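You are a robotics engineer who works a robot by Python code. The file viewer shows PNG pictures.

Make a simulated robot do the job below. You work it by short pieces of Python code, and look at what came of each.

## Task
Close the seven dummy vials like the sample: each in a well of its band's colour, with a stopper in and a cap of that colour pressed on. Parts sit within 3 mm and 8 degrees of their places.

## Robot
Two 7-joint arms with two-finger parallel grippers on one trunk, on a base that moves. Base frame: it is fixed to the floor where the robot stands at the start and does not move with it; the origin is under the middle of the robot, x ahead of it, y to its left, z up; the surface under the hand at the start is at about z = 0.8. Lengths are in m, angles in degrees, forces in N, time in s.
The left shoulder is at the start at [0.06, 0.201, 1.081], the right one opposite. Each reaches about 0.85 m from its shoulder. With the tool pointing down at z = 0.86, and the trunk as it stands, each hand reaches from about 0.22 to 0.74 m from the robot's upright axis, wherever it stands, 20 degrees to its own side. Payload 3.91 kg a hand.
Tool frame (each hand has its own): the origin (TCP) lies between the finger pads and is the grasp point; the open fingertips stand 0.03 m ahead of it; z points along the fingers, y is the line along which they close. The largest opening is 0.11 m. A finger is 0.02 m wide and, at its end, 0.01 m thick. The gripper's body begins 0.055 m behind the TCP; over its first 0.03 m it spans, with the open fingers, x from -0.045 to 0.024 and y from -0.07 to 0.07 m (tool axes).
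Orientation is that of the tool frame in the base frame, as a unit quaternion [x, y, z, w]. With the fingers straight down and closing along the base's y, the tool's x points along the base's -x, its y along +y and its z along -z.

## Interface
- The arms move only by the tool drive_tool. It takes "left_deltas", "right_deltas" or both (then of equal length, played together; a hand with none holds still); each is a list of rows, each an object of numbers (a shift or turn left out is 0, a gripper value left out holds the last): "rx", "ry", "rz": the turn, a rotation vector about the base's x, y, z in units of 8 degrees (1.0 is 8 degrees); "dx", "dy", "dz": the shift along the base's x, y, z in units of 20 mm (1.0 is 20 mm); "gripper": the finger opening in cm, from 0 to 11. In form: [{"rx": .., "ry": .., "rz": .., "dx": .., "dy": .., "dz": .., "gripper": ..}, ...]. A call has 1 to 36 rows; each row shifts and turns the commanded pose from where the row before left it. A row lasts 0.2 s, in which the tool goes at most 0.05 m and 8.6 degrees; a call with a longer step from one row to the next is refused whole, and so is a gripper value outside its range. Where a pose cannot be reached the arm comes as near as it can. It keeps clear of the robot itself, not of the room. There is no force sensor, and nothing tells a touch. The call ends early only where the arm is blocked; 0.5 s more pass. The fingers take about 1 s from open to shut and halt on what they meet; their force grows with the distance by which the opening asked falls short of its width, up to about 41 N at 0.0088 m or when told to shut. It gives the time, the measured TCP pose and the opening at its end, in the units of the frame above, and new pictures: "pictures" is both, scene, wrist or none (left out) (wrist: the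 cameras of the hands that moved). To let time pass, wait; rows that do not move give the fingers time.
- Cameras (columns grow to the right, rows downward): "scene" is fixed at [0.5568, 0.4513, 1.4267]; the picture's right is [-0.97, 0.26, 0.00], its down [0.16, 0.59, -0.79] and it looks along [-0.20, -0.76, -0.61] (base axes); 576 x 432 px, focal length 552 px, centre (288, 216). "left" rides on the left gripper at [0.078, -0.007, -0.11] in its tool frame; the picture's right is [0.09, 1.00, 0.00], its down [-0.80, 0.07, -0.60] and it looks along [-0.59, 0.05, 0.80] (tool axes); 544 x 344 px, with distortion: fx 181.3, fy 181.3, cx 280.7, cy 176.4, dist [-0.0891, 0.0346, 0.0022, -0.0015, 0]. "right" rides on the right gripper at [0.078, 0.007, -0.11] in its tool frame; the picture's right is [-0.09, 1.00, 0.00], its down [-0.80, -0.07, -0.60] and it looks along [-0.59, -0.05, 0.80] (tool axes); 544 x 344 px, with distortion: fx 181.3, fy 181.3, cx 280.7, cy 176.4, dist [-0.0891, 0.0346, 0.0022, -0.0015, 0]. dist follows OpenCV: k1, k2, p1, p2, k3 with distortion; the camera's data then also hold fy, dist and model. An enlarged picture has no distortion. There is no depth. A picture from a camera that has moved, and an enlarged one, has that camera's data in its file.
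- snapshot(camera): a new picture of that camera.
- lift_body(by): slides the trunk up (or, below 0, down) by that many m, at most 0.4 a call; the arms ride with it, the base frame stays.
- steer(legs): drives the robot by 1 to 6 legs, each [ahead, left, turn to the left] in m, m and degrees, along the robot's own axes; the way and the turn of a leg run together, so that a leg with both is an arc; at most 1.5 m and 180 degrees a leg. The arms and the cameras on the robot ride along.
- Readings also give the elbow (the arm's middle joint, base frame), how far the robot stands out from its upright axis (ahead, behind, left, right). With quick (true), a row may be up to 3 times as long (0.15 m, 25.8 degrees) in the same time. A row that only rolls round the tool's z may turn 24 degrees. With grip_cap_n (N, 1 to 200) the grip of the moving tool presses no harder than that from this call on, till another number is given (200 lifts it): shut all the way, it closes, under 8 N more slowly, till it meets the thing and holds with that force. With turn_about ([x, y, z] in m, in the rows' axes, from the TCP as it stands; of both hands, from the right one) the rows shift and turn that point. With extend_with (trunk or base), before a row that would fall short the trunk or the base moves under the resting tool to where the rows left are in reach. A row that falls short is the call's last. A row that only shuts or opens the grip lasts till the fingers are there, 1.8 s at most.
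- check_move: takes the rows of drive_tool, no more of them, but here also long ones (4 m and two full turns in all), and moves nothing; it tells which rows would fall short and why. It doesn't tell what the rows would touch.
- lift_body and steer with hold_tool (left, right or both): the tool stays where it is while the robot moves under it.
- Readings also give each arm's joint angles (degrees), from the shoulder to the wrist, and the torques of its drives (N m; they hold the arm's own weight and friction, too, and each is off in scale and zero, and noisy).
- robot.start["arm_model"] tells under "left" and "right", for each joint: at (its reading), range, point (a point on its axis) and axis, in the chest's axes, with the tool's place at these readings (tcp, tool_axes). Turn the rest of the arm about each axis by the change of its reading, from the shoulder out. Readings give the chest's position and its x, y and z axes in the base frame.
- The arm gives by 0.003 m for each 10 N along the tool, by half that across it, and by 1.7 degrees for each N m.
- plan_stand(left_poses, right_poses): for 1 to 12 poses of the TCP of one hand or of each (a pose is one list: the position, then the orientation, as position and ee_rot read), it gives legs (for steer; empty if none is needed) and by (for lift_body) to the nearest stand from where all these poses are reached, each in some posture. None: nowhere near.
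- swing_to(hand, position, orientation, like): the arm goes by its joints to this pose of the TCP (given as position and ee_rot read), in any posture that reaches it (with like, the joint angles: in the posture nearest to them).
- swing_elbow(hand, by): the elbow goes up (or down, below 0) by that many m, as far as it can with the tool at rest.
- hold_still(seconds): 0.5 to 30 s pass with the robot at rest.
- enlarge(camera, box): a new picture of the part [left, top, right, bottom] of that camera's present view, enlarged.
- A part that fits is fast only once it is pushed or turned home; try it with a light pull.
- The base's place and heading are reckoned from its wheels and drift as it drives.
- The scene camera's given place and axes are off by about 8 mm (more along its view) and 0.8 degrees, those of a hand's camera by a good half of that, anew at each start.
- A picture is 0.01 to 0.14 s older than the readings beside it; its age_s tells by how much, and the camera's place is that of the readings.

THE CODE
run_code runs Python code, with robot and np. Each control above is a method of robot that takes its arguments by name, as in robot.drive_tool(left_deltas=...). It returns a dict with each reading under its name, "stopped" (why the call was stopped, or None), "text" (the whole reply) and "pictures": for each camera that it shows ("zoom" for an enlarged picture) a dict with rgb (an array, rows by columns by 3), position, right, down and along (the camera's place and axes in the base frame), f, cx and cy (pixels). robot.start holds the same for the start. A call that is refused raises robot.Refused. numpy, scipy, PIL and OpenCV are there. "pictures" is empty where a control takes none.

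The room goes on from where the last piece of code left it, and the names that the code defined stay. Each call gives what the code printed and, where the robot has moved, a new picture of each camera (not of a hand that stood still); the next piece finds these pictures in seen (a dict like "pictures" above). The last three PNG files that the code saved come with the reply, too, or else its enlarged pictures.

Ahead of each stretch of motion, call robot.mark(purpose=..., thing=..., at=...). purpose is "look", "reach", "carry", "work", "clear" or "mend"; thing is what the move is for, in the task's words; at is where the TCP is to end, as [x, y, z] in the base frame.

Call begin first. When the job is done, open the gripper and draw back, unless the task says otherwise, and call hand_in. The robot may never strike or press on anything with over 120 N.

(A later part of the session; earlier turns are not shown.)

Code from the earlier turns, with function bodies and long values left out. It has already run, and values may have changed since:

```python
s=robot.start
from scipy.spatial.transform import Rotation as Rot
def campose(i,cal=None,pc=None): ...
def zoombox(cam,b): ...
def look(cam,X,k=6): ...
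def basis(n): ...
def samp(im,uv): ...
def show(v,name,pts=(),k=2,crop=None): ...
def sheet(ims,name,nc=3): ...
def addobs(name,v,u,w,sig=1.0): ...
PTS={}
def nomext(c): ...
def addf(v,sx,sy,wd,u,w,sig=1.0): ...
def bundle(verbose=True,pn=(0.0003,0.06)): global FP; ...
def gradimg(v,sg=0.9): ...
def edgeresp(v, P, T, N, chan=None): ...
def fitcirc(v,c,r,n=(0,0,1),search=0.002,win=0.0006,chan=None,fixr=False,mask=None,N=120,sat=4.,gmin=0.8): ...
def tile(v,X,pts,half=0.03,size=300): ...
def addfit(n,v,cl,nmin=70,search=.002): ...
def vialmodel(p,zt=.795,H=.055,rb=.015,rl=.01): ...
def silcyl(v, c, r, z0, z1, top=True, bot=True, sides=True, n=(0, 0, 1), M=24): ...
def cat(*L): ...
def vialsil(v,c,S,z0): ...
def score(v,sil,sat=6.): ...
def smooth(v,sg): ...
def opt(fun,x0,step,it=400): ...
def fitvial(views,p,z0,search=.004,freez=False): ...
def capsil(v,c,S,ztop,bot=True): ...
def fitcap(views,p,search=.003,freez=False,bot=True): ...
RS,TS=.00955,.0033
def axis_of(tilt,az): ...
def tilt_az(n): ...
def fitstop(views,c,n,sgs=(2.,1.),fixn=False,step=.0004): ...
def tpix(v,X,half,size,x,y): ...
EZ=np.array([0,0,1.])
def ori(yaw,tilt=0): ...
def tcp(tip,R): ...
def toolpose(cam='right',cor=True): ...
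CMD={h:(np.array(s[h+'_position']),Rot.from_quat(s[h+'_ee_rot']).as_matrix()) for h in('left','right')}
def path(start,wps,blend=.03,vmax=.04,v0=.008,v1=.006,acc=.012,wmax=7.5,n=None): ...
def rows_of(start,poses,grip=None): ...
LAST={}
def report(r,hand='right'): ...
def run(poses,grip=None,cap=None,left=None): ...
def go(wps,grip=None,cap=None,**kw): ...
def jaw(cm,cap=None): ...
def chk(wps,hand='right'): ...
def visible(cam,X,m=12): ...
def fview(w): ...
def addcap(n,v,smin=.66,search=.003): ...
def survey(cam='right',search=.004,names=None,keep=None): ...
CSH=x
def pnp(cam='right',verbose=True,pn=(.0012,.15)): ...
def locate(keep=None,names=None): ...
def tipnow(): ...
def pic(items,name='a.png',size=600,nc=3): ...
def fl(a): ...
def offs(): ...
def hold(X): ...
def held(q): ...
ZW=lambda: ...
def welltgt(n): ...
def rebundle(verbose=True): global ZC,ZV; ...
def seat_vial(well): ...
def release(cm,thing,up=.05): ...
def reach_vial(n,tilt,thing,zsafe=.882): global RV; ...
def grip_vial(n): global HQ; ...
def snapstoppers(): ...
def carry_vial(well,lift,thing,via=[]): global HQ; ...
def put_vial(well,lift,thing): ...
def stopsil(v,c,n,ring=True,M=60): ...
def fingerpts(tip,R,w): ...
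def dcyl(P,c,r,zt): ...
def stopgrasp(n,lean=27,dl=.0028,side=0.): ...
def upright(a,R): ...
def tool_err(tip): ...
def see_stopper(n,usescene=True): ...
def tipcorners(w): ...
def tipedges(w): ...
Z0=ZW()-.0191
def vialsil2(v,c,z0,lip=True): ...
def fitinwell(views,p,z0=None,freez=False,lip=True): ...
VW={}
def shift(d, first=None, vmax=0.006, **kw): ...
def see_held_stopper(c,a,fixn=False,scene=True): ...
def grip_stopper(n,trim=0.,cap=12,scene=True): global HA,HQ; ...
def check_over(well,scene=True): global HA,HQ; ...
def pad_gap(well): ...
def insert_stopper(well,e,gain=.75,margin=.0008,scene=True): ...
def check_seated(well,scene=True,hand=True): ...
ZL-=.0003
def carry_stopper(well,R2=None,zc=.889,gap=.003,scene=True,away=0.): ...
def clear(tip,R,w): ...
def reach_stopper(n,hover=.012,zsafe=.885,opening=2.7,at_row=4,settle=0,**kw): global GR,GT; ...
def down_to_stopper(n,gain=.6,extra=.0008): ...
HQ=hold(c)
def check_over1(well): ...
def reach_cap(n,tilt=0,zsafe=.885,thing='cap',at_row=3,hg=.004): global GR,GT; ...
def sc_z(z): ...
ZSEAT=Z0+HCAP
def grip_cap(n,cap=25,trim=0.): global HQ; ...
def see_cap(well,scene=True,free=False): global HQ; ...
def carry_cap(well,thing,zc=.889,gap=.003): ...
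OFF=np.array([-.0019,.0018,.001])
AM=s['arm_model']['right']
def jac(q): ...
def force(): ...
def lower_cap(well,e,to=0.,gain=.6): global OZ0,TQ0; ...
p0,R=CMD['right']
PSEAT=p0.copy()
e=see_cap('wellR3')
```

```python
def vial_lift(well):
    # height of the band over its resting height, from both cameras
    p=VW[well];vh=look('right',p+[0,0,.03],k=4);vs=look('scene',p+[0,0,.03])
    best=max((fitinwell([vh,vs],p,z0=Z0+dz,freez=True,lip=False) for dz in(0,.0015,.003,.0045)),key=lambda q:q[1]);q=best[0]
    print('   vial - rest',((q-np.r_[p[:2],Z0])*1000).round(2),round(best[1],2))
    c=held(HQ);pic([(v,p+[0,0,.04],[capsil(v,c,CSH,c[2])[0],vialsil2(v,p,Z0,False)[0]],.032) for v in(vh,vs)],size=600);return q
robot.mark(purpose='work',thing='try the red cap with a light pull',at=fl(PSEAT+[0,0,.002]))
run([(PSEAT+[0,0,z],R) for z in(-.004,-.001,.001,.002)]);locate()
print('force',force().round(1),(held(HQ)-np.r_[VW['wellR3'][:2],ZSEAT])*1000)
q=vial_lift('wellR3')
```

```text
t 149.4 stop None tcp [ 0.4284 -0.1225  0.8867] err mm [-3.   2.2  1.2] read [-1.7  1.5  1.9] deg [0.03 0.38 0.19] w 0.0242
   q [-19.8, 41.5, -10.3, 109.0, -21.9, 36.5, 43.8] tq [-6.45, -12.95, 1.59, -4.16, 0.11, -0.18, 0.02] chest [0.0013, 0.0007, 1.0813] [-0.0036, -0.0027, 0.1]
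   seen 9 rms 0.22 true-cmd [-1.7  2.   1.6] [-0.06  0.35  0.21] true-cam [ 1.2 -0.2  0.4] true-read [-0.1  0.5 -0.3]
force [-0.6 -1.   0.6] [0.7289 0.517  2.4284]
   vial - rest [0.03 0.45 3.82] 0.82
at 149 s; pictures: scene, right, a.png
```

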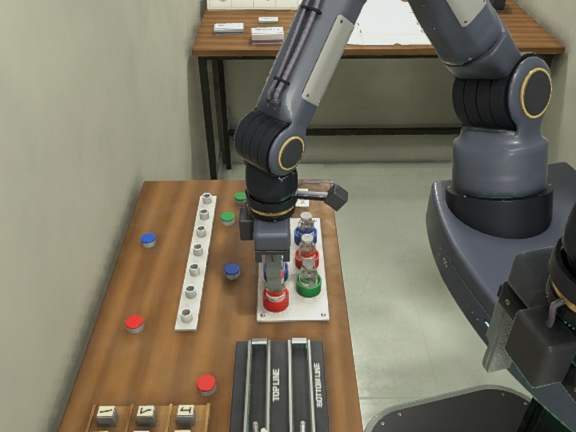

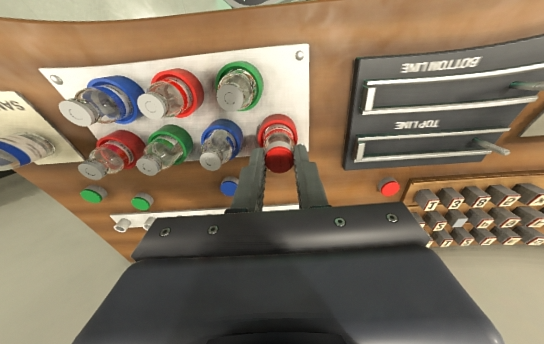

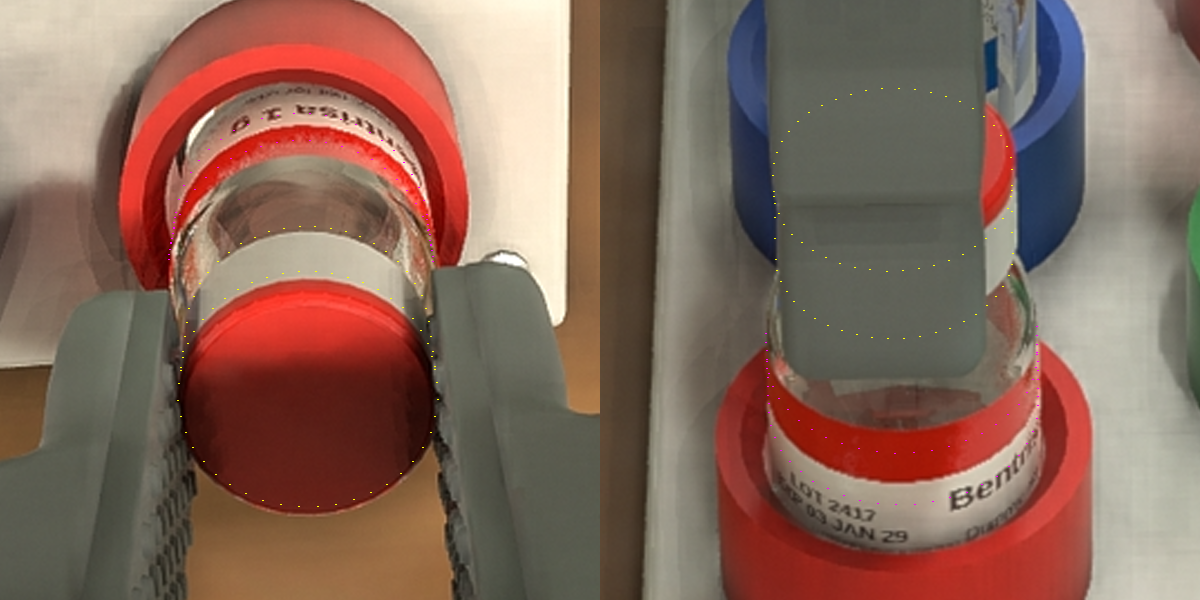

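```python
def set_back(q,thing):
    p0,R=CMD['right'];dz=Z0-q[2]-.0004
    robot.mark(purpose='clear',thing=thing,at=fl(p0+[0,0,.025]))
    run([(p0+[0,0,dz*.6],R),(p0+[0,0,dz],R),(p0+[0,0,dz],R),(p0+[0,0,dz],R)],{3:3.5})
def check_capped(well):
    locate();c=np.r_[VW[well][:2],ZSEAT];vh=look('right',c-[0,0,.015],k=4.5)
    p,sc=fitinwell([vh,look('scene',c-[0,0,.02])],PTS[well],freez=True,lip=False);pc,s2=fitcap([vh],np.r_[p[:2],ZSEAT],search=0)
    print('   vial - well',((p-np.r_[PTS[well][:2],Z0])*1000).round(2),round(sc,2),'cap - vial',((pc-p)[:2]*1000).round(2),round(s2,2));VW[well]=np.r_[p[:2],Z0]
set_back(q,'red cap');check_capped('wellR3')
OFF=np.array([-.0019,.0016,.0014])
e=reach_cap('capB2',thing='blue cap',at_row=None,zsafe=.88)
```

```text
t 150.7 stop None tcp [ 0.4292 -0.1217  0.8828] err mm [-2.1  3.1  1.5] read [-1.5  2.7  2.2] deg [-0.13  0.23  0.26] w 0.0351
   q [-19.9, 42.2, -10.4, 109.0, -22.1, 35.8, 44.1] tq [-4.82, -13.23, 1.45, -3.73, 0.08, 0.05, -0.06] chest [0.0013, 0.0008, 1.0814] [-0.0036, -0.0027, 0.1]
   seen 9 rms 0.26 true-cmd [-2.   3.   1.6] [-0.18  0.27  0.23] true-cam [ 0.1 -0.1  0.1] true-read [-0.5  0.3 -0.7]
   vial - well [-0.08  0.86 -0.12] 0.82 cap - vial [ 0.16 -0.11] 0.81
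t 153.1 stop None tcp [ 0.4823 -0.2106  0.8327] err mm [-1.6  1.9  2.4] read [-0.1  1.1  2.5] deg [-0.17  0.33  0.21] w 0.0351
   q [-3.9, 48.7, -9.6, 98.4, -23.1, 34.9, 30.3] tq [-6.45, -15.52, 1.17, -3.6, 0.01, 0.0, 0.0] chest [0.0009, -0.0005, 1.0818] [-0.0036, -0.0027, 0.1]
   seen 4 rms 0.19 true-cmd [-1.2  2.   2.5] [-0.17  0.32  0.22] true-cam [0.5 0.1 0.1] true-read [-1.1  0.9  0. ]
   tip-target (tool xyz) [-0.5  0.5 -1.1] base [0.6 0.3 1.1]
   cap seen-known [ 0.01 -0.09  0.  ] 0.8
at 153 s; pictures: scene, right, a.png
```

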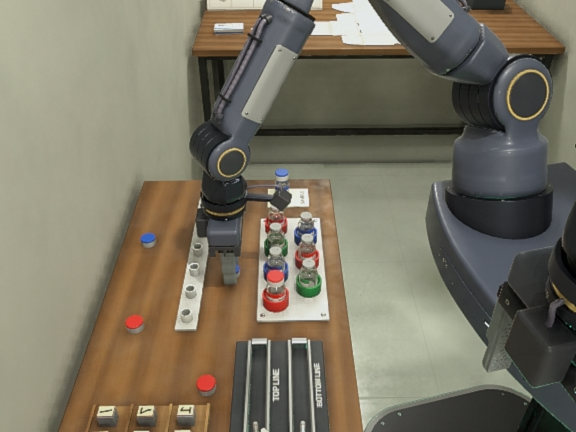

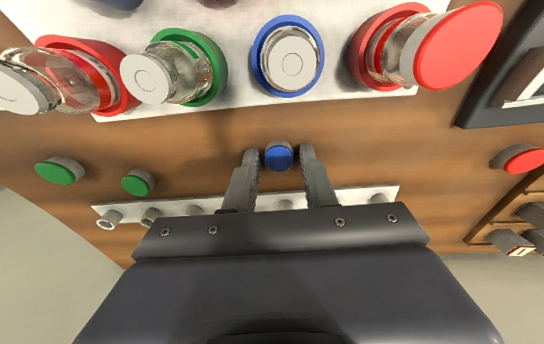

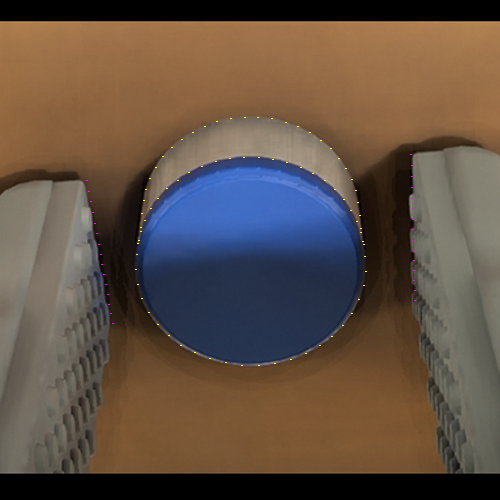

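```python
def press_pull(well,e,thing,over=.009):
    p0,R=CMD['right'];lat=-np.r_[e[:2],0]*.4;ps_=p0+lat-[0,0,e[2]]
    robot.mark(purpose='work',thing=thing,at=fl(ps_))
    run([(ps_-[0,0,over*t],R) for t in(.2,.47,.75,1.,1.)])
    locate();print('   force',force().round(1),'give mm',round((offs()[2]-OZ0)*1000,1),'cap - seat',((held(HQ)-np.r_[VW[well][:2],ZSEAT])*1000).round(2))
    run([(ps_+[0,0,z],R) for z in(-.005,-.002,.0005,.001)]);locate()
    return vial_lift(well)
grip_cap('capB2',cap=28)
OFF=np.array([-.0023,.0021,.0014])
e=carry_cap('wellB1','blue cap onto a blue vial')
assert np.linalg.norm(e[:2])<.002
e=lower_cap('wellB1',e)
```

```text
t 154.7 stop None tcp [ 0.4821 -0.2106  0.8329] err mm [-1.9  1.9  2.6] read [-0.3  0.6  2.8] deg [0.02 0.05 0.23] w 0.0244
   q [-3.7, 48.5, -9.6, 98.7, -23.1, 34.5, 30.2] tq [-6.17, -14.6, 1.36, -3.91, 0.01, 0.08, -0.02] chest [0.001, -0.0005, 1.0818] [-0.0036, -0.0027, 0.1]
   seen 3 rms 0.07 true-cmd [-1.5  1.5  2.8] [-0.01  0.04  0.23] true-cam [ 0.4 -0.4  0.2] true-read [-1.2  0.9  0. ]
   cap moved [ 0.36 -0.31  0.  ] 0.8 in tool [-0.0028 -0.2333 22.649 ]
t 157.2 stop None tcp [ 0.3421 -0.26    0.8993] err mm [-2.   0.1  2.6] read [-1.2 -0.   4.5] deg [-0.05  0.02  0.31] w 0.0244
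   q [-3.7, 22.8, -15.1, 127.4, -28.7, 30.1, 28.3] tq [-3.6, -8.51, 1.12, -3.6, 0.03, 0.01, -0.06] chest [0.0004, -0.0007, 1.0818] [-0.0036, -0.0027, 0.1]
   seen 5 rms 0.16 true-cmd [-2.1  0.8  3. ] [-0.    0.06  0.24] true-cam [-0.1  0.6  0.4] true-read [-0.9  0.8 -1.5]
   cap seen-pred [0.05 0.06 0.  ] 0.79 cap - seat [ 0.15 -1.31 14.57]
t 158.9 stop None tcp [ 0.342  -0.2581  0.8845] err mm [-2.   1.3  2.3] read [-0.8  0.   3.1] deg [0.04 0.02 0.24] w 0.0244
   q [-3.4, 25.8, -15.8, 127.6, -29.6, 26.6, 29.3] tq [-3.3, -9.39, 0.92, -2.63, 0.02, 0.14, -0.06] chest [0.0005, -0.0006, 1.0818] [-0.0036, -0.0027, 0.1]
   seen 5 rms 0.29 true-cmd [-1.8  1.3  2.2] [0.05 0.04 0.23] true-cam [ 0.2  0.  -0.1] true-read [-1.   1.3 -0.8]
   cap seen-pred [-0.    0.07  0.  ] 0.81 cap - seat [ 0.43 -0.02 -0.77]
   force [ 1.3  0.2 -1.1] give mm -0.8
at 159 s; pictures: scene, right, a.png
```

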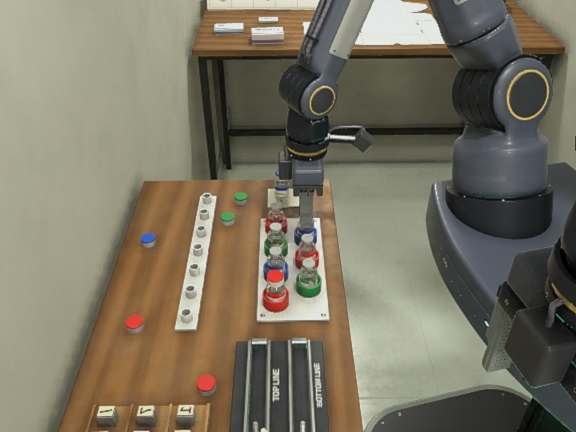

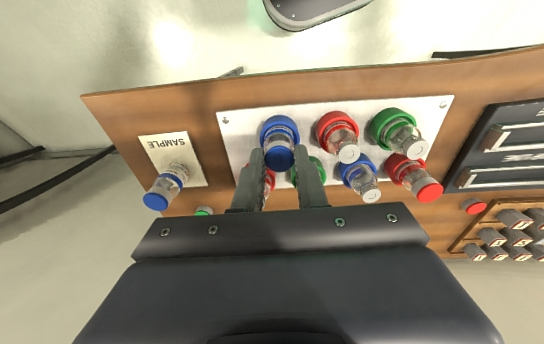

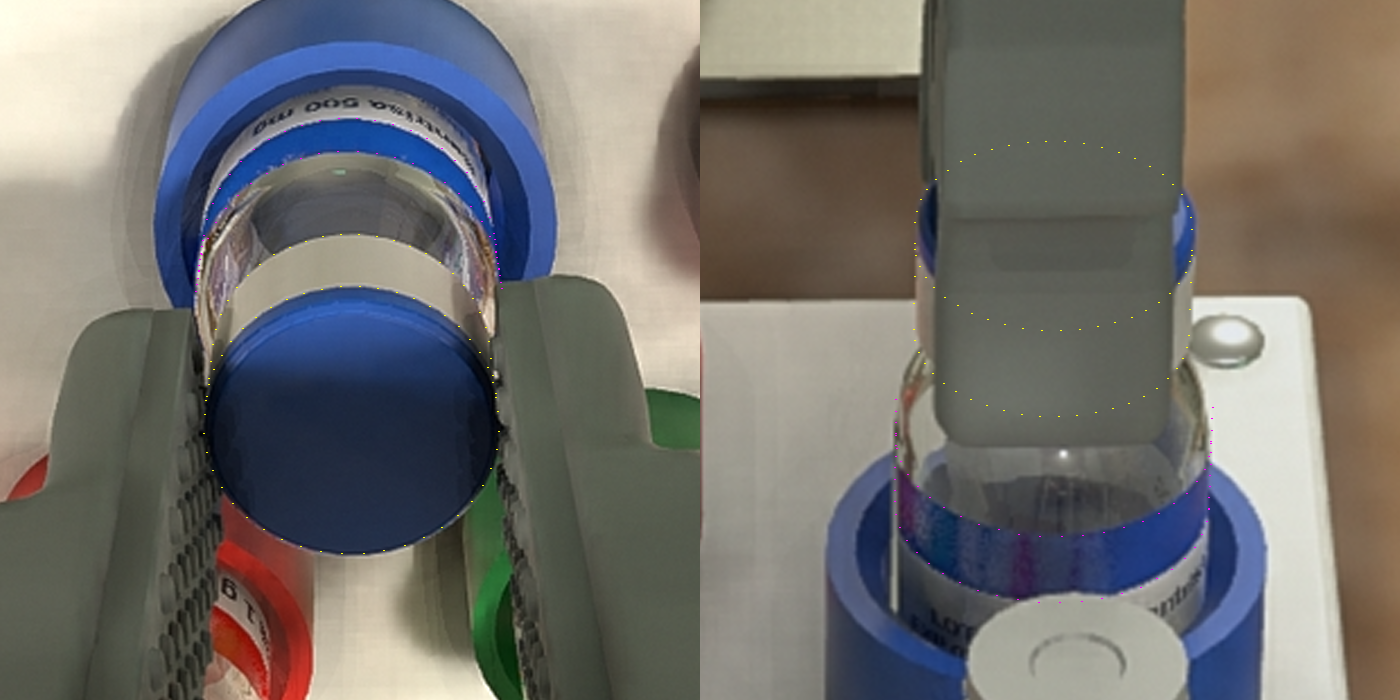

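```python
q=press_pull('wellB1',e,'press the blue cap on and try it',over=.0095)
```

```text
t 160.2 stop None tcp [ 0.3407 -0.2585  0.8806] err mm [-3.1  0.8  7.2] read [-2.6  1.8  6.3] deg [-0.15 -0.13  0.26] w 0.0243
   q [-3.7, 26.8, -16.3, 127.8, -30.2, 25.5, 29.9] tq [-3.3, -4.36, 0.52, -0.63, 0.15, -0.05, -0.01] chest [0.001, -0.0003, 1.0803] [-0.0036, -0.0027, 0.1]
   seen 5 rms 0.24 true-cmd [-2.1  2.   6.8] [-0.21 -0.15  0.3 ] true-cam [ 1.   1.3 -0.4] true-read [0.5 0.2 0.5]
   force [ 0.8 -1.6 16.2] give mm 3.8 cap - seat [-0.01  0.66 -4.89]
t 161.5 stop None tcp [ 0.3414 -0.2581  0.8857] err mm [-2.4  1.2  1.7] read [-1.6  1.6  2. ] deg [0.03 0.11 0.18] w 0.0242
   q [-3.7, 25.6, -15.9, 127.8, -29.6, 26.8, 29.4] tq [-4.43, -9.78, 0.87, -2.79, -0.04, 0.01, 0.01] chest [0.0014, -0.0001, 1.0802] [-0.0036, -0.0027, 0.1]
   seen 5 rms 0.35 true-cmd [-2.4  1.9  1.4] [0.03 0.09 0.24] true-cam [ 0.   0.6 -0.4] true-read [-0.7  0.3 -0.6]
   vial - rest [-0.51  0.56  4.92] 0.82
at 161 s; pictures: scene, a.png
```

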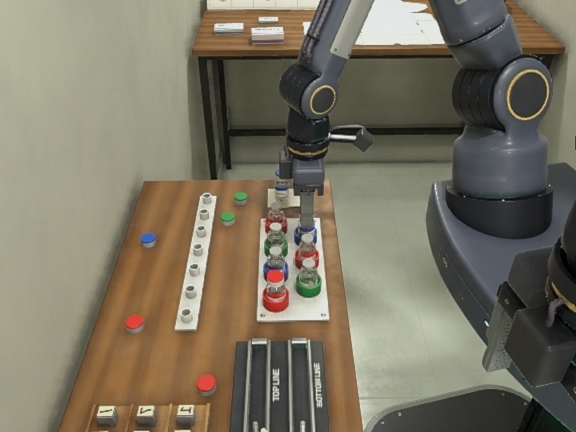

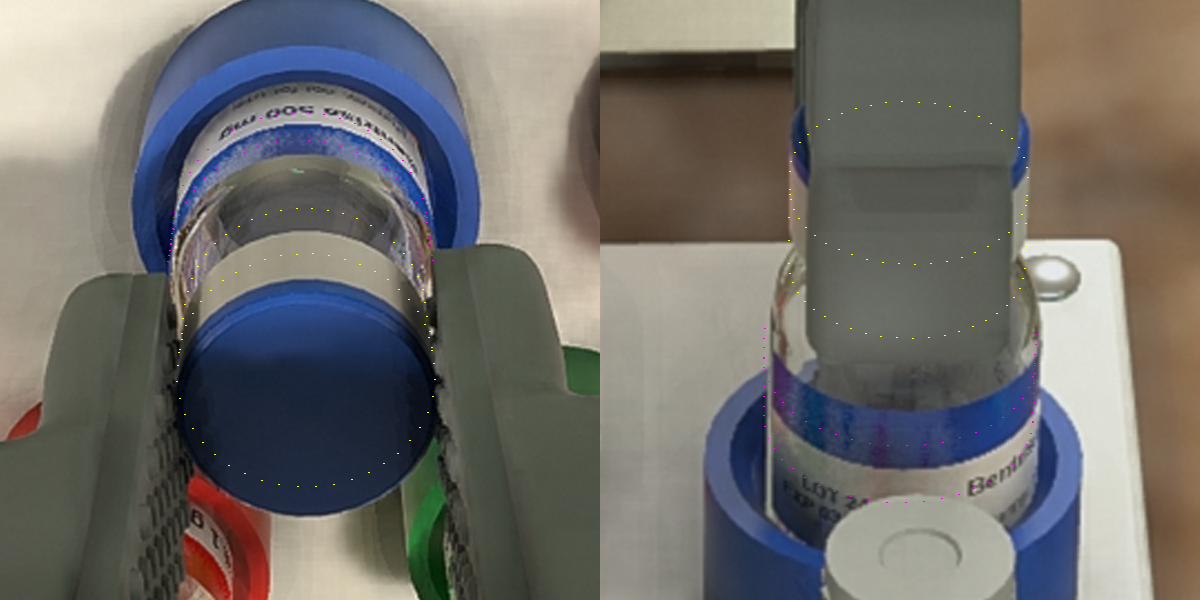

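```python
set_back(q,'blue cap');check_capped('wellB1')
OFF=np.array([-.0019,.0019,.0018])
e=reach_cap('capG1',thing='green cap',at_row=None,zsafe=.882)
```

```text
t 162.7 stop None tcp [ 0.3412 -0.2579  0.8797] err mm [-2.6  1.4  1.1] read [-1.2  1.9  1.8] deg [0.06 0.13 0.21] w 0.0355
   q [-3.6, 26.8, -16.1, 127.7, -29.8, 25.9, 29.6] tq [-4.12, -10.01, 0.9, -2.73, -0.01, 0.02, -0.01] chest [0.0014, -0.0001, 1.0802] [-0.0036, -0.0027, 0.1]
   seen 5 rms 0.24 true-cmd [-2.1  2.   1.3] [-0.03  0.16  0.27] true-cam [0.5 0.6 0.2] true-read [-0.9  0.1 -0.5]
   vial - well [-0.51 -0.33  0.01] 0.81 cap - vial [ 0.24 -0.13] 0.83
t 165.8 stop None tcp [ 0.4294 -0.41    0.8338] err mm [-2.4  2.6  3.8] read [-0.6  1.   2.9] deg [0.03 0.17 0.14] w 0.0355
   q [21.2, 39.7, -11.9, 98.0, -17.7, 34.2, -2.3] tq [-5.45, -15.52, 0.7, -3.74, -0.02, 0.02, 0.01] chest [0.0017, -0.0005, 1.0802] [-0.0036, -0.0027, 0.1]
   seen 2 rms 0.31 true-cmd [-2.4  1.7  3.3] [-0.04  0.21  0.19] true-cam [ 0.  -1.  -0.5] true-read [-1.8  0.7  0.4]
   tip-target (tool xyz) [ 0.5 -0.4 -1.5] base [-0.6 -0.2  1.5]
   cap seen-known [-0.05 -0.06  0.  ] 0.78
at 166 s; pictures: scene, right, a.png
```

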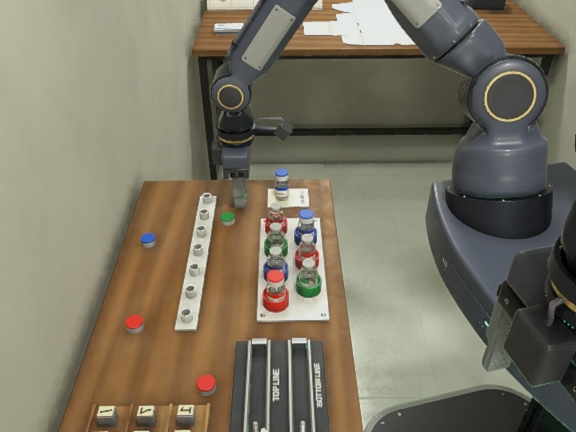

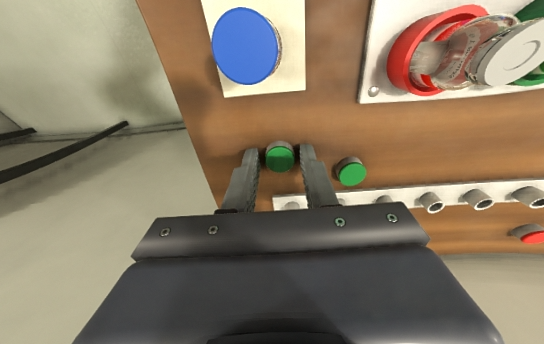

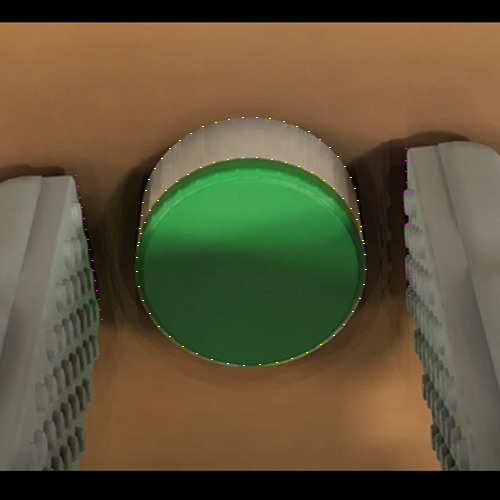

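```python
grip_cap('capG1',cap=33)
OFF=np.array([-.002,.0015,.0016])
e=carry_cap('wellG1','green cap onto a green vial')
assert np.linalg.norm(e[:2])<.002
e=lower_cap('wellG1',e)
```

```text
t 167.0 stop None tcp [ 0.4285 -0.4107  0.8336] err mm [-3.3  2.   3.7] read [-0.9  1.5  3.5] deg [-0.01 -0.17  0.3 ] w 0.0241
   q [21.2, 39.6, -12.0, 98.4, -17.8, 33.5, -2.3] tq [-5.21, -15.53, 0.9, -3.73, -0.02, 0.0, 0.0] chest [0.0016, -0.0005, 1.0802] [-0.0036, -0.0027, 0.1]
   seen 1 rms 0.0 true-cmd [-3.7  1.7  3.3] [-0.03 -0.15  0.29] true-cam [-0.4 -0.3 -0.4] true-read [-2.7  0.2 -0.1]
   cap moved [-0.71 -0.68  0.  ] 0.8 in tool [-1.0716 -0.2132 22.775 ]
t 169.7 stop None tcp [ 0.3974 -0.2402  0.9004] err mm [-3.4  2.1  3.8] read [-2.4  0.9  3.7] deg [-0.11 -0.15  0.27] w 0.0241
   q [-5.2, 29.4, -12.2, 117.1, -25.4, 34.6, 29.1] tq [-4.69, -11.23, 1.25, -3.84, 0.06, 0.12, -0.05] chest [0.0003, -0.0006, 1.0811] [-0.0036, -0.0027, 0.1]
   seen 9 rms 0.27 true-cmd [-2.9  1.7  3.4] [-0.14 -0.16  0.23] true-cam [ 0.5 -0.4 -0.4] true-read [-0.6  0.8 -0.2]
   cap seen-pred [0.   0.03 0.  ] 0.79 cap - seat [-0.86  0.17 14.82]
t 171.2 stop None tcp [ 0.3983 -0.2385  0.8907] err mm [-3.   3.9  8.9] read [-1.4  1.2 11.5] deg [-0.58 -0.13  0.16] w 0.0245
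   q [-5.4, 31.3, -12.8, 116.7, -25.9, 33.2, 29.9] tq [-3.44, -4.8, 0.82, -1.44, 0.29, -0.61, -0.04] chest [-0.0005, 0.0005, 1.0818] [-0.0036, -0.0027, 0.1]
   seen 9 rms 0.26 true-cmd [-1.9  2.6  9.7] [-0.6  -0.14  0.23] true-cam [ 1.1 -1.2  0.8] true-read [-0.5  1.4 -1.8]
   cap seen-pred [ 0.45 -0.08  0.  ] 0.71 cap - seat [0.7  0.81 6.25]
   force [-2.5 -2.2 21.6] give mm 6.2
at 171 s; pictures: scene, right, a.png
```

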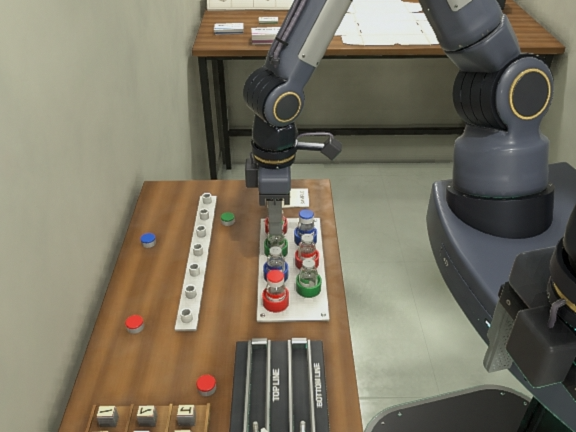

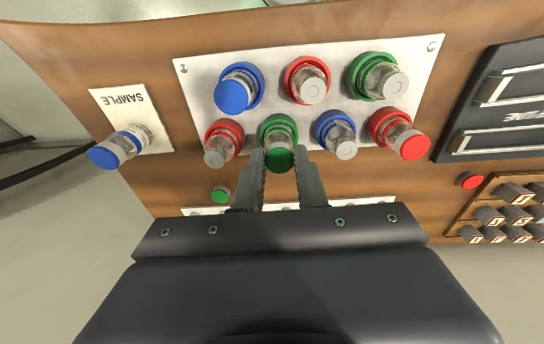

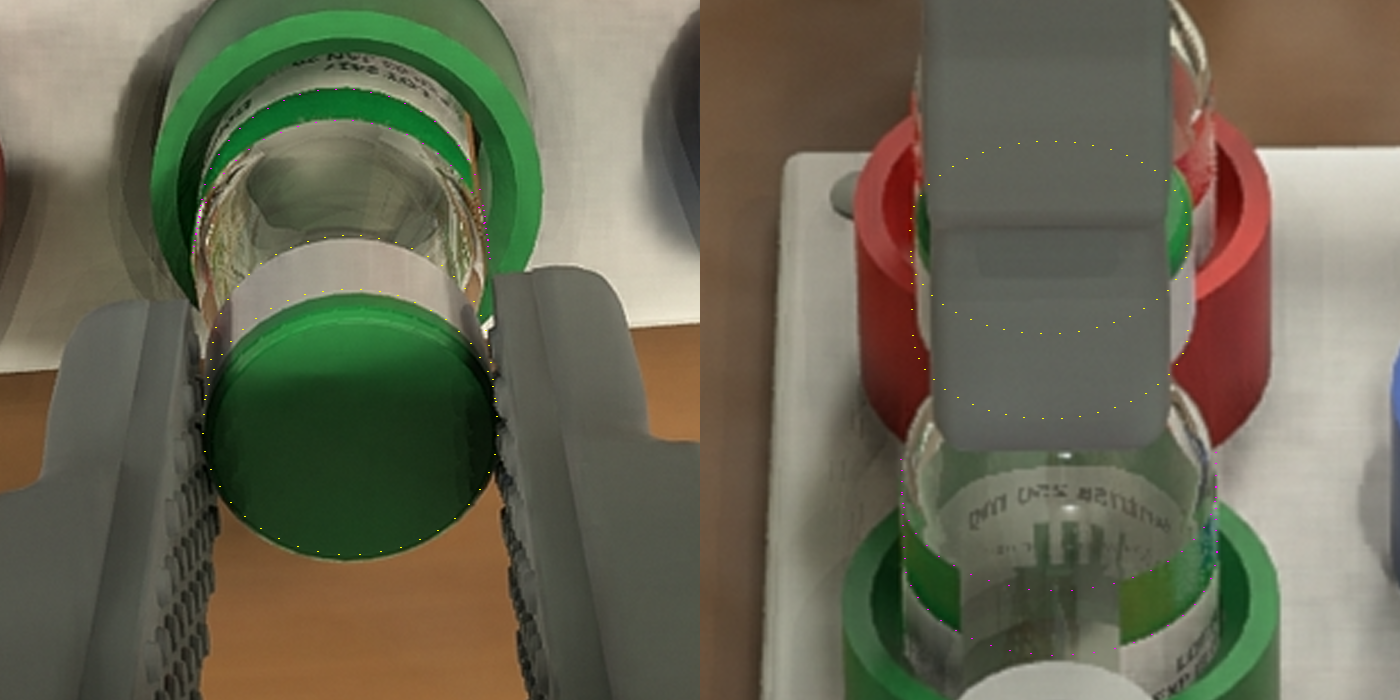

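```python
def capsil3(v,c,n,M=48):
    o,R=campose(v['id']);e1,e2=basis(n);d=o-c;a=np.arctan2(d@e2,d@e1);r,hc,hb=CSH;P=[];Tn=[];Nr=[]
    def arc(t,cc):
        D=np.outer(np.cos(t),e1)+np.outer(np.sin(t),e2);P.append(cc+r*D);Tn.append(np.cross(n,D));Nr.append(D)
    half=np.linspace(-1.45,1.45,M//2)
    arc(a+half,c-hc*n);arc(a+half,c-hb*n);arc(a+np.pi+half,c-.0005*n)
    return [np.concatenate(x) for x in(P,Tn,Nr)]
def fitcap3(views,c,n,wts=None):
    e1,e2=basis(n)
    def nn(x):m=n+(x[3]*e1+x[4]*e2)/.0125;return m/np.linalg.norm(m)
    x=np.r_[c,0,0]
    for sg in(2.,1.):
        w=[smooth(v,sg) for v in views];x,sc=opt(lambda x:np.average([score(v,capsil3(v,x[:3],nn(x))) for v in w],weights=wts),x,.0003,900)
    return x[:3],nn(x),sc
p0,R=CMD['right']
robot.mark(purpose='mend',thing='re-centre the green cap',at=fl(p0+[0,0,.008]))
run([(p0+[0,0,z],R) for z in(.003,.006,.008,.008)]);locate();print(force())
c=held(HQ);vh=look('right',c-[0,0,.005]);vs=look('scene',c-[0,0,.012])
c1,n1,sc=fitcap3([vh],c,EZ);print('cap seen-pred',(c1-c)*1000,tilt_az(n1),sc)
vh2=look('right',c-[0,0,.02],k=4);pv,s2=fitinwell([vh2,vs],PTS['wellG1'],freez=True,lip=False);print('vial',(pv-VW['wellG1'])*1000,s2,'vial-well',(pv-PTS['wellG1'])[:2]*1000)
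print('cap bottom - vial',(c1-n1*CSH[1]-np.r_[pv[:2],ZL])*1000)
pic([(v,c-[0,0,.01],[capsil3(v,c1,n1)[0],vialsil2(v,pv,pv[2],False)[0]],.028) for v in(vh2,vs)],size=800)
```

```text
t 172.8 stop None tcp [ 0.3989 -0.2396  0.8909] err mm [-2.4  2.8  1.1] read [-2.9  1.3  2.7] deg [-0.16 -0.1   0.29] w 0.0245
   q [-4.8, 30.9, -12.5, 117.0, -25.6, 33.1, 29.2] tq [-4.46, -10.72, 1.48, -3.89, 0.1, 0.07, -0.06] chest [0.0015, 0.0001, 1.0803] [-0.0036, -0.0027, 0.1]
   seen 9 rms 0.32 true-cmd [-2.4  1.6  1.5] [-0.14 -0.11  0.25] true-cam [-0.  -1.2  0.4] true-read [ 0.5  0.3 -1.2]
[-0.3074 -0.4678  1.1762]
cap seen-pred [-0.0666  0.1898  0.9549] (np.float64(1.8574628700741793), np.float64(56.83076801578336)) 0.7811109429257734
vial [-0.055  -0.1693 -0.1648] 0.7494338876789975 vial-well [-0.1888 -0.7134]
cap bottom - vial [-0.0981 -0.0422  0.3179]
at 173 s; pictures: scene, a.png
```

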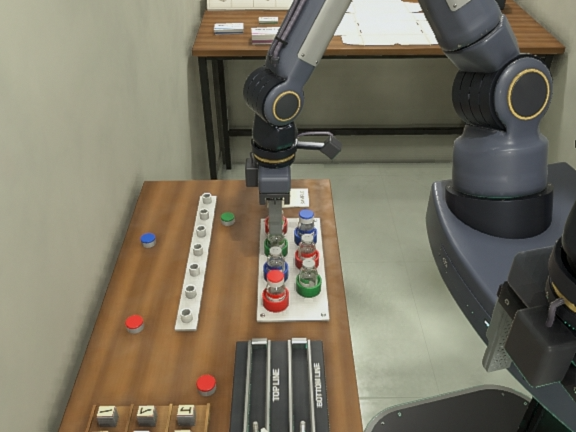

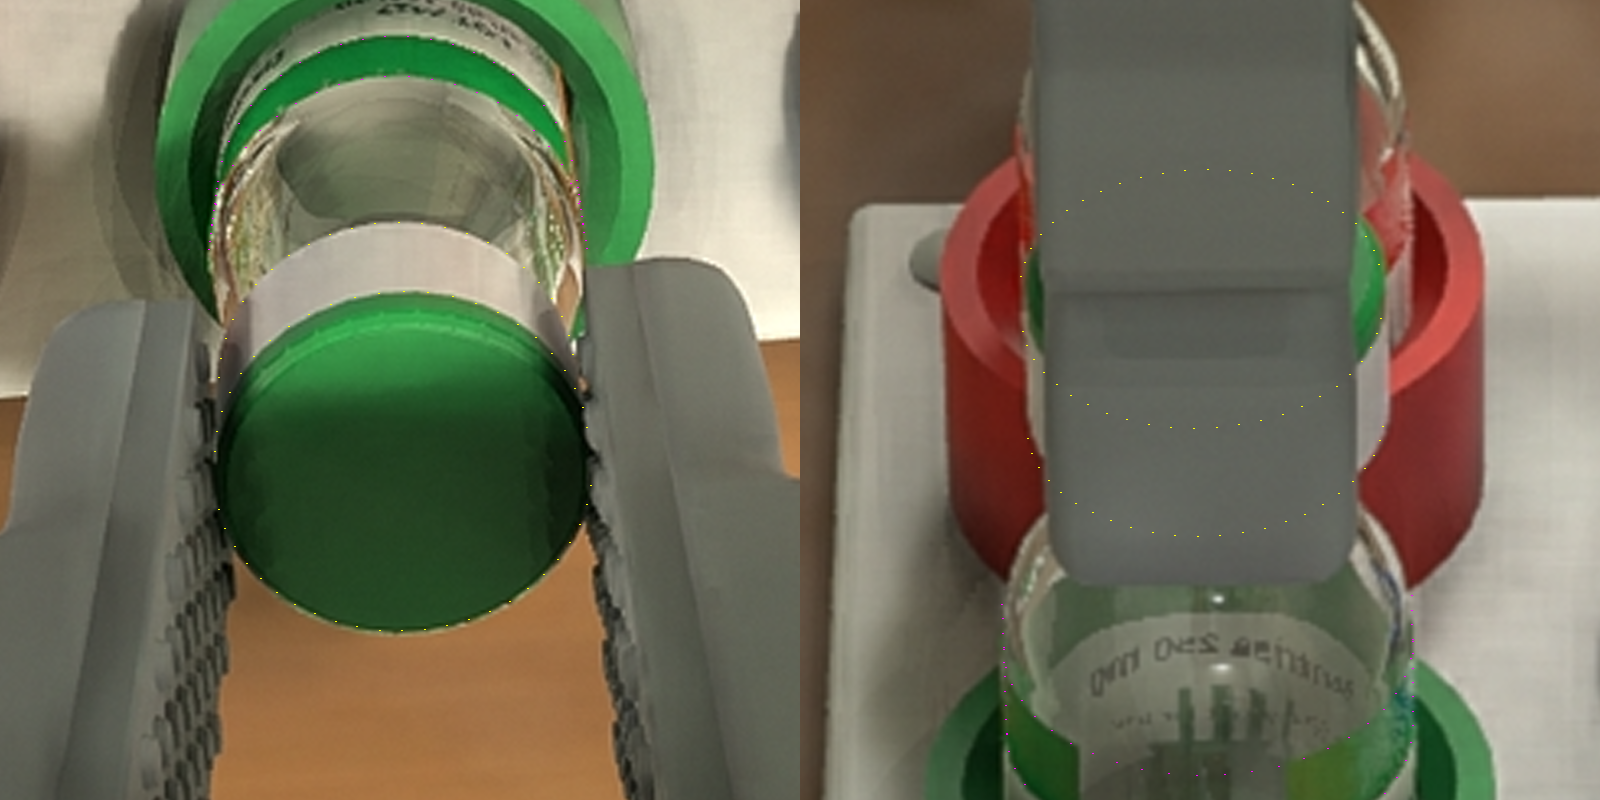

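```python
VW['wellG1']=np.r_[pv[:2],Z0];HQ=hold(c1*[1,1,1]-[.0002,0,0])
TQ0=np.array(LAST['right_joint torques']);OZ0=offs()[2]
p0,R=CMD['right']
robot.mark(purpose='carry',thing='green cap onto a green vial',at=fl(p0-[0,0,.007]))
run([(p0-[0,0,z],R) for z in(.0012,.0024,.0035)])
e=see_cap('wellG1');print('   force',force().round(1),'give mm',round((offs()[2]-OZ0)*1000,1))
```

```text
t 173.6 stop None tcp [ 0.3996 -0.2397  0.8881] err mm [-1.6  2.7  1.8] read [-2.3  2.   2.3] deg [-0.06 -0.23  0.32] w 0.0245
   q [-4.9, 31.4, -12.6, 117.0, -25.7, 32.6, 29.4] tq [-5.12, -11.13, 1.02, -3.29, -0.02, 0.05, 0.02] chest [0.0014, 0.0001, 1.0803] [-0.0036, -0.0027, 0.1]
   seen 9 rms 0.31 true-cmd [-2.3  2.4  2.4] [-0.12 -0.14  0.24] true-cam [-0.6 -0.3  0.6] true-read [0.  0.4 0.1]
   cap seen-pred [0.17 0.02 0.  ] 0.76 cap - seat [0.08 1.14 4.42]
   force [0.3 0.6 0. ] give mm 0.9
at 174 s; pictures: scene, a.png
```

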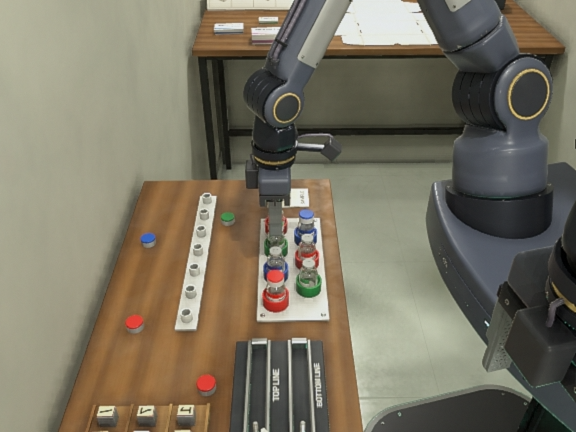

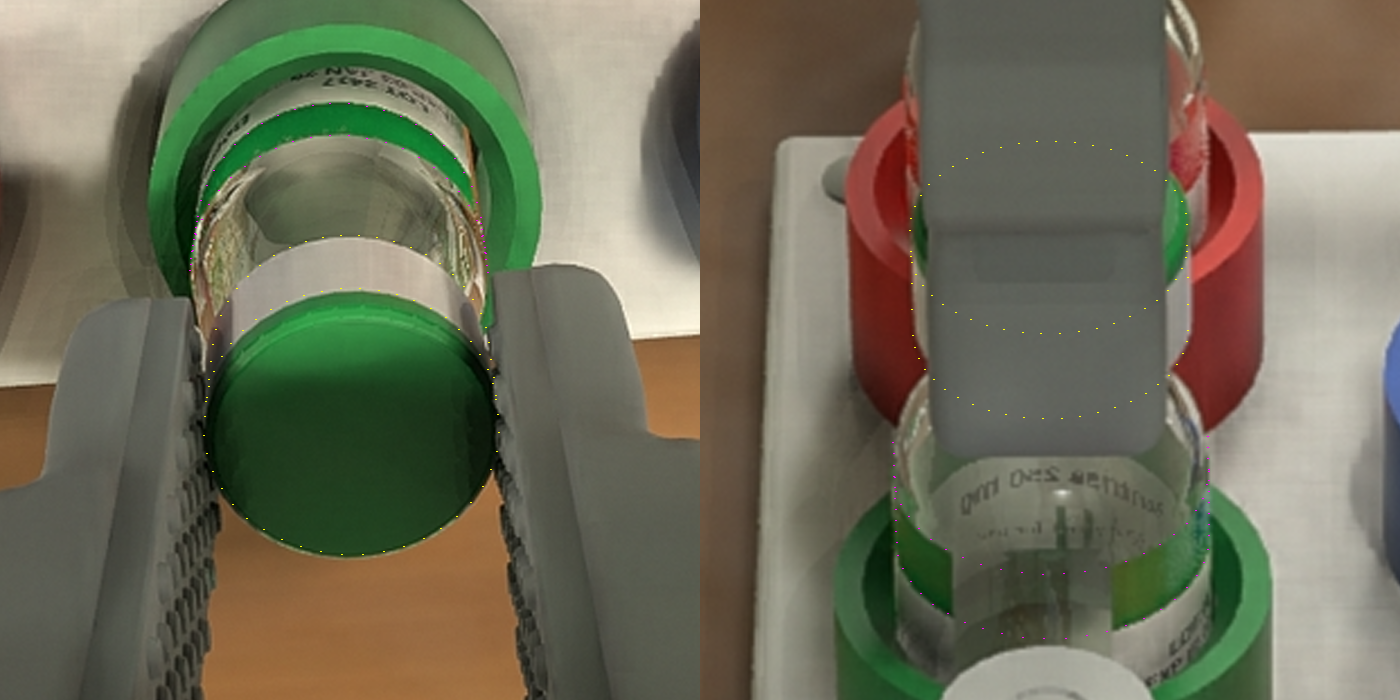

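```python
def press_pull(well,e,thing,over=.0085):
    p0,R=CMD['right'];lat=-np.r_[e[:2],0]*.6;ps_=p0+lat-[0,0,e[2]];tot=e[2]+over;n=int(np.ceil(tot/.0025))
    robot.mark(purpose='work',thing=thing,at=fl(ps_))
    run([(p0+lat-[0,0,tot*t],R) for t in list(np.linspace(0,1,n+1)[1:])+[1.]])
    locate();print('   force',force().round(1),'give mm',round((offs()[2]-OZ0)*1000,1),'cap - seat',((held(HQ)-np.r_[VW[well][:2],ZSEAT])*1000).round(2))
    sl=held(HQ)[2]-ZSEAT;assert sl<.0015,'cap is not down'
    top=sl+.0028
    run([(ps_+[0,0,-over+(top+over)*t],R) for t in(.4,.75,1.)]);locate()
    return vial_lift(well)
q=press_pull('wellG1',e,'press the green cap on and try it')
```

```text
t 175.1 stop None tcp [ 0.3996 -0.2412  0.8825] err mm [-1.7  1.9  9.1] read [-1.4  1.2  9.8] deg [-0.23 -0.37  0.22] w 0.0244
   q [-4.5, 32.6, -12.9, 116.8, -25.9, 31.3, 29.4] tq [-2.97, -4.26, 0.3, -0.83, 0.1, -0.25, -0.03] chest [-0.0004, 0.0003, 1.0814] [-0.0036, -0.0027, 0.1]
   seen 8 rms 0.21 true-cmd [-1.8  2.1  9.1] [-0.21 -0.3   0.24] true-cam [-0.1  0.2  0.1] true-read [-0.3  0.9 -0.7]
   force [-1.  -0.5 21.5] give mm 7.7 cap - seat [ 0.6   0.11 -1.76]
t 176.1 stop None tcp [ 0.3972 -0.2409  0.8839] err mm [-4.   2.2  1. ] read [-2.5  2.1  2. ] deg [-0.07 -0.24  0.23] w 0.0245
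   q [-4.7, 32.0, -12.9, 117.1, -25.8, 31.6, 29.4] tq [-5.02, -11.61, 0.88, -3.01, -0.03, 0.23, 0.02] chest [0.0018, 0.0001, 1.0804] [-0.0036, -0.0027, 0.1]
   seen 8 rms 0.24 true-cmd [-2.3  2.5  1. ] [-0.11 -0.25  0.25] true-cam [ 1.7  0.3 -0. ] true-read [ 0.2  0.4 -1. ]
   vial - rest [-0.3   0.35  0.93] 0.71
at 176 s; pictures: scene, right, a.png
```

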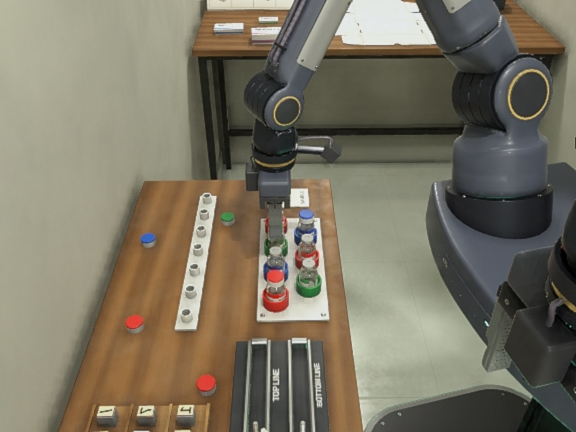

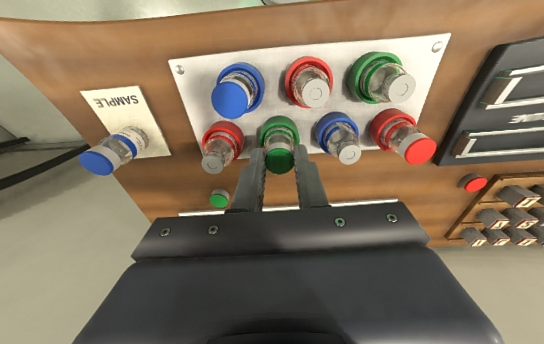

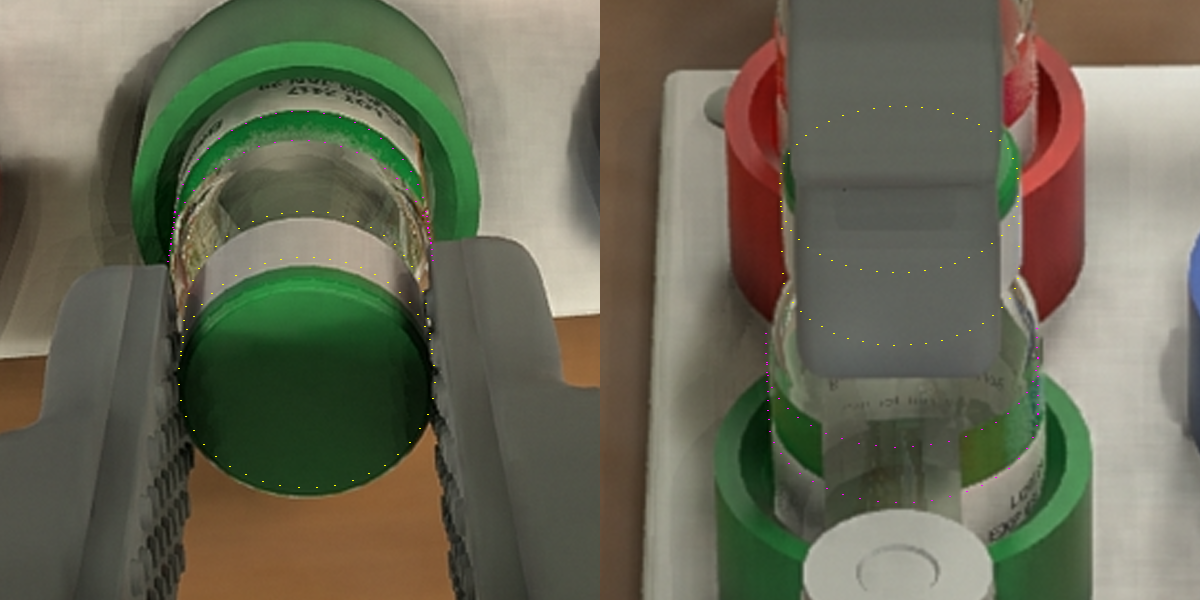

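```python
set_back(q,'green cap');check_capped('wellG1')
OFF=np.array([-.002,.0019,.0022])
e=reach_cap('capG2',thing='green cap',at_row=None,zsafe=.882)
```

```text
t 177.3 stop None tcp [ 0.3983 -0.24    0.8832] err mm [-2.9  3.1  1.6] read [-2.   2.5  1. ] deg [0.03 0.2  0.28] w 0.0354
   q [-4.4, 32.4, -12.6, 116.7, -25.5, 32.1, 29.0] tq [-4.37, -10.84, 1.53, -3.9, 0.12, 0.18, -0.06] chest [0.0016, 0.0001, 1.0806] [-0.0036, -0.0027, 0.1]
   seen 8 rms 0.28 true-cmd [-2.4  2.6  1.3] [0.01 0.25 0.25] true-cam [ 0.5 -0.5 -0.3] true-read [-0.4  0.1  0.3]
   vial - well [-0.67 -0.21 -0.3 ] 0.74 cap - vial [0.16 0.06] 0.83
t 179.8 stop None tcp [ 0.4648 -0.355   0.8288] err mm [-2.6 -0.2 -0.7] read [-1.3  0.5  1.5] deg [0.06 0.2  0.13] w 0.0354
   q [13.9, 43.7, -10.6, 95.8, -19.9, 35.4, 8.0] tq [-5.48, -15.03, 1.36, -4.13, 0.11, 0.19, -0.05] chest [0.0018, -0.0002, 1.0806] [-0.0036, -0.0027, 0.1]
   seen 4 rms 0.3 true-cmd [-2.2  0.8  0.3] [-0.04  0.19  0.18] true-cam [0.5 1.  1. ] true-read [-0.9  0.3 -1.2]
   tip-target (tool xyz) [-0.  -1.2  1.9] base [-0.2 -1.2 -1.9]
   cap seen-known [0.02 0.01 0.  ] 0.78
at 180 s; pictures: scene, right, a.png
```

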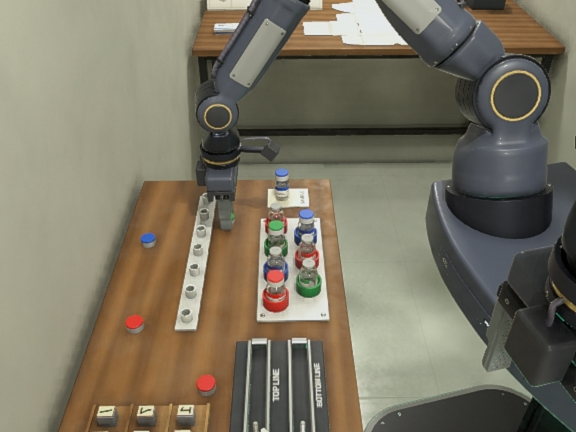

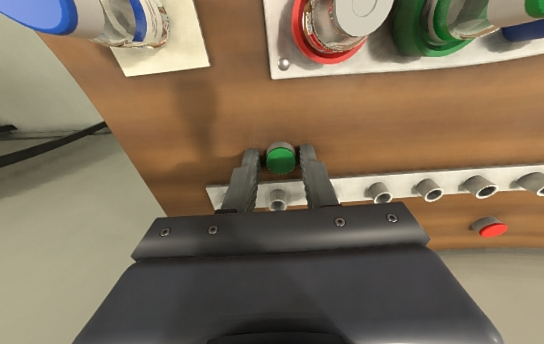

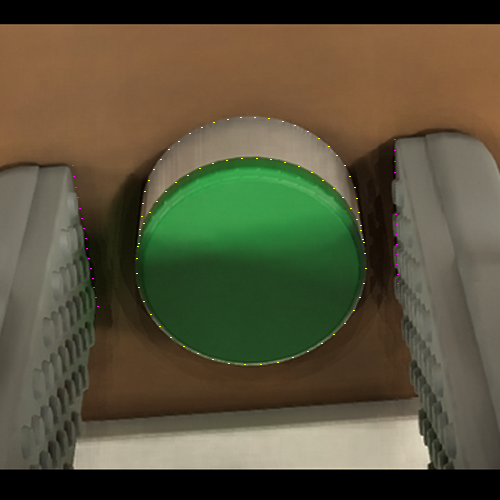

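```python
def lower_cap(well,e,to=.004):
    global TQ0,OZ0
    TQ0=np.array(LAST['right_joint torques']);o=offs();OZ0=o[2]
    drift=.5*np.array([.0007,.0006])+.5*.65*(np.array([-.0018,.0023])-o[:2])
    p0,R=CMD['right'];lat=-np.r_[e[:2]+drift,0];dz=to-e[2];n=int(np.ceil((-dz-.001)/.0025));print('   drift',drift*1000,'lat',lat*1000)
    run([(p0+lat+[0,0,-.001],R)]+[(p0+lat+[0,0,-.001+(dz+.001)*t],R) for t in np.linspace(0,1,n+1)[1:]])
    e=see_cap(well);print('   force',force().round(1),'give mm',round((offs()[2]-OZ0)*1000,1));return e
def revial(well):
    p=VW[well];vh=look('right',p+[0,0,.03],k=4);vs=look('scene',p+[0,0,.03])
    q,sc=fitinwell([vh,vs],p,lip=False);print('   vial now',((q-p)[:2]*1000).round(2),round(sc,2));d=q-p;VW[well]=q;return d
grip_cap('capG2',cap=33)
OFF=np.array([-.0022,.0015,.0012])
e=carry_cap('wellG2','green cap onto a green vial',gap=.0025)
e=e-revial('wellG2')
assert np.linalg.norm(e[:2])<.0025
e=lower_cap('wellG2',e)
```

```text
t 181.0 stop None tcp [ 0.4646 -0.3544  0.8306] err mm [-2.9  0.4  1.1] read [-2.1  1.1  0.4] deg [0.01 0.01 0.26] w 0.0242
   q [13.8, 43.5, -10.7, 96.3, -20.0, 34.8, 8.2] tq [-6.17, -15.62, 1.07, -3.81, 0.05, 0.18, 0.02] chest [0.0019, -0.0002, 1.0806] [-0.0036, -0.0027, 0.1]
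   seen 3 rms 0.27 true-cmd [-2.5  1.2  0.4] [-0.07  0.04  0.24] true-cam [ 0.3  0.8 -0.6] true-read [-0.5  0.1  0. ]
   cap moved [-0.43 -0.94  0.  ] 0.75 in tool [-0.169  -0.1751 19.4665]
t 183.8 stop None tcp [ 0.3727 -0.1394  0.8948] err mm [-0.8  2.7  1.6] read [0.4 1.4 2.7] deg [-0.09 -0.08  0.19] w 0.0242
   q [-22.7, 34.5, -13.2, 121.5, -24.4, 31.1, 46.6] tq [-4.62, -10.76, 1.09, -3.51, 0.04, 0.06, -0.07] chest [0.0016, 0.0004, 1.0806] [-0.0036, -0.0027, 0.1]
   seen 5 rms 0.26 true-cmd [-0.8  2.7  1.9] [-0.09 -0.05  0.26] true-cam [-0.1  0.1  0.2] true-read [-1.3  1.3 -0.8]
   cap seen-pred [-0.05  0.06  0.  ] 0.76 cap - seat [ 1.39  1.2  13.13]
   vial now [ 0.04 -0.27] 0.73
   drift [0.0355 0.1588] lat [-1.382  -1.6367 -0.    ]
t 185.1 stop None tcp [ 0.3714 -0.1422  0.885 ] err mm [-0.6  1.5  0.9] read [0.1 1.7 0.6] deg [-0.09 -0.05  0.18] w 0.0242
   q [-22.2, 35.8, -13.8, 122.1, -25.0, 29.0, 46.7] tq [-4.5, -10.31, 0.76, -3.44, -0.04, 0.01, 0.01] chest [0.0018, 0.0004, 1.0805] [-0.0036, -0.0027, 0.1]
   seen 5 rms 0.2 true-cmd [-1.5  1.9  1. ] [-0.16  0.01  0.26] true-cam [-0.9  0.4  0.1] true-read [-1.6  0.2  0.4]
   cap seen-pred [-0.09  0.09  0.  ] 0.74 cap - seat [-0.75 -0.99  3.13]
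   force [-0.5  0.5  1.9] give mm -0.9
at 185 s; pictures: scene, right, a.png
```

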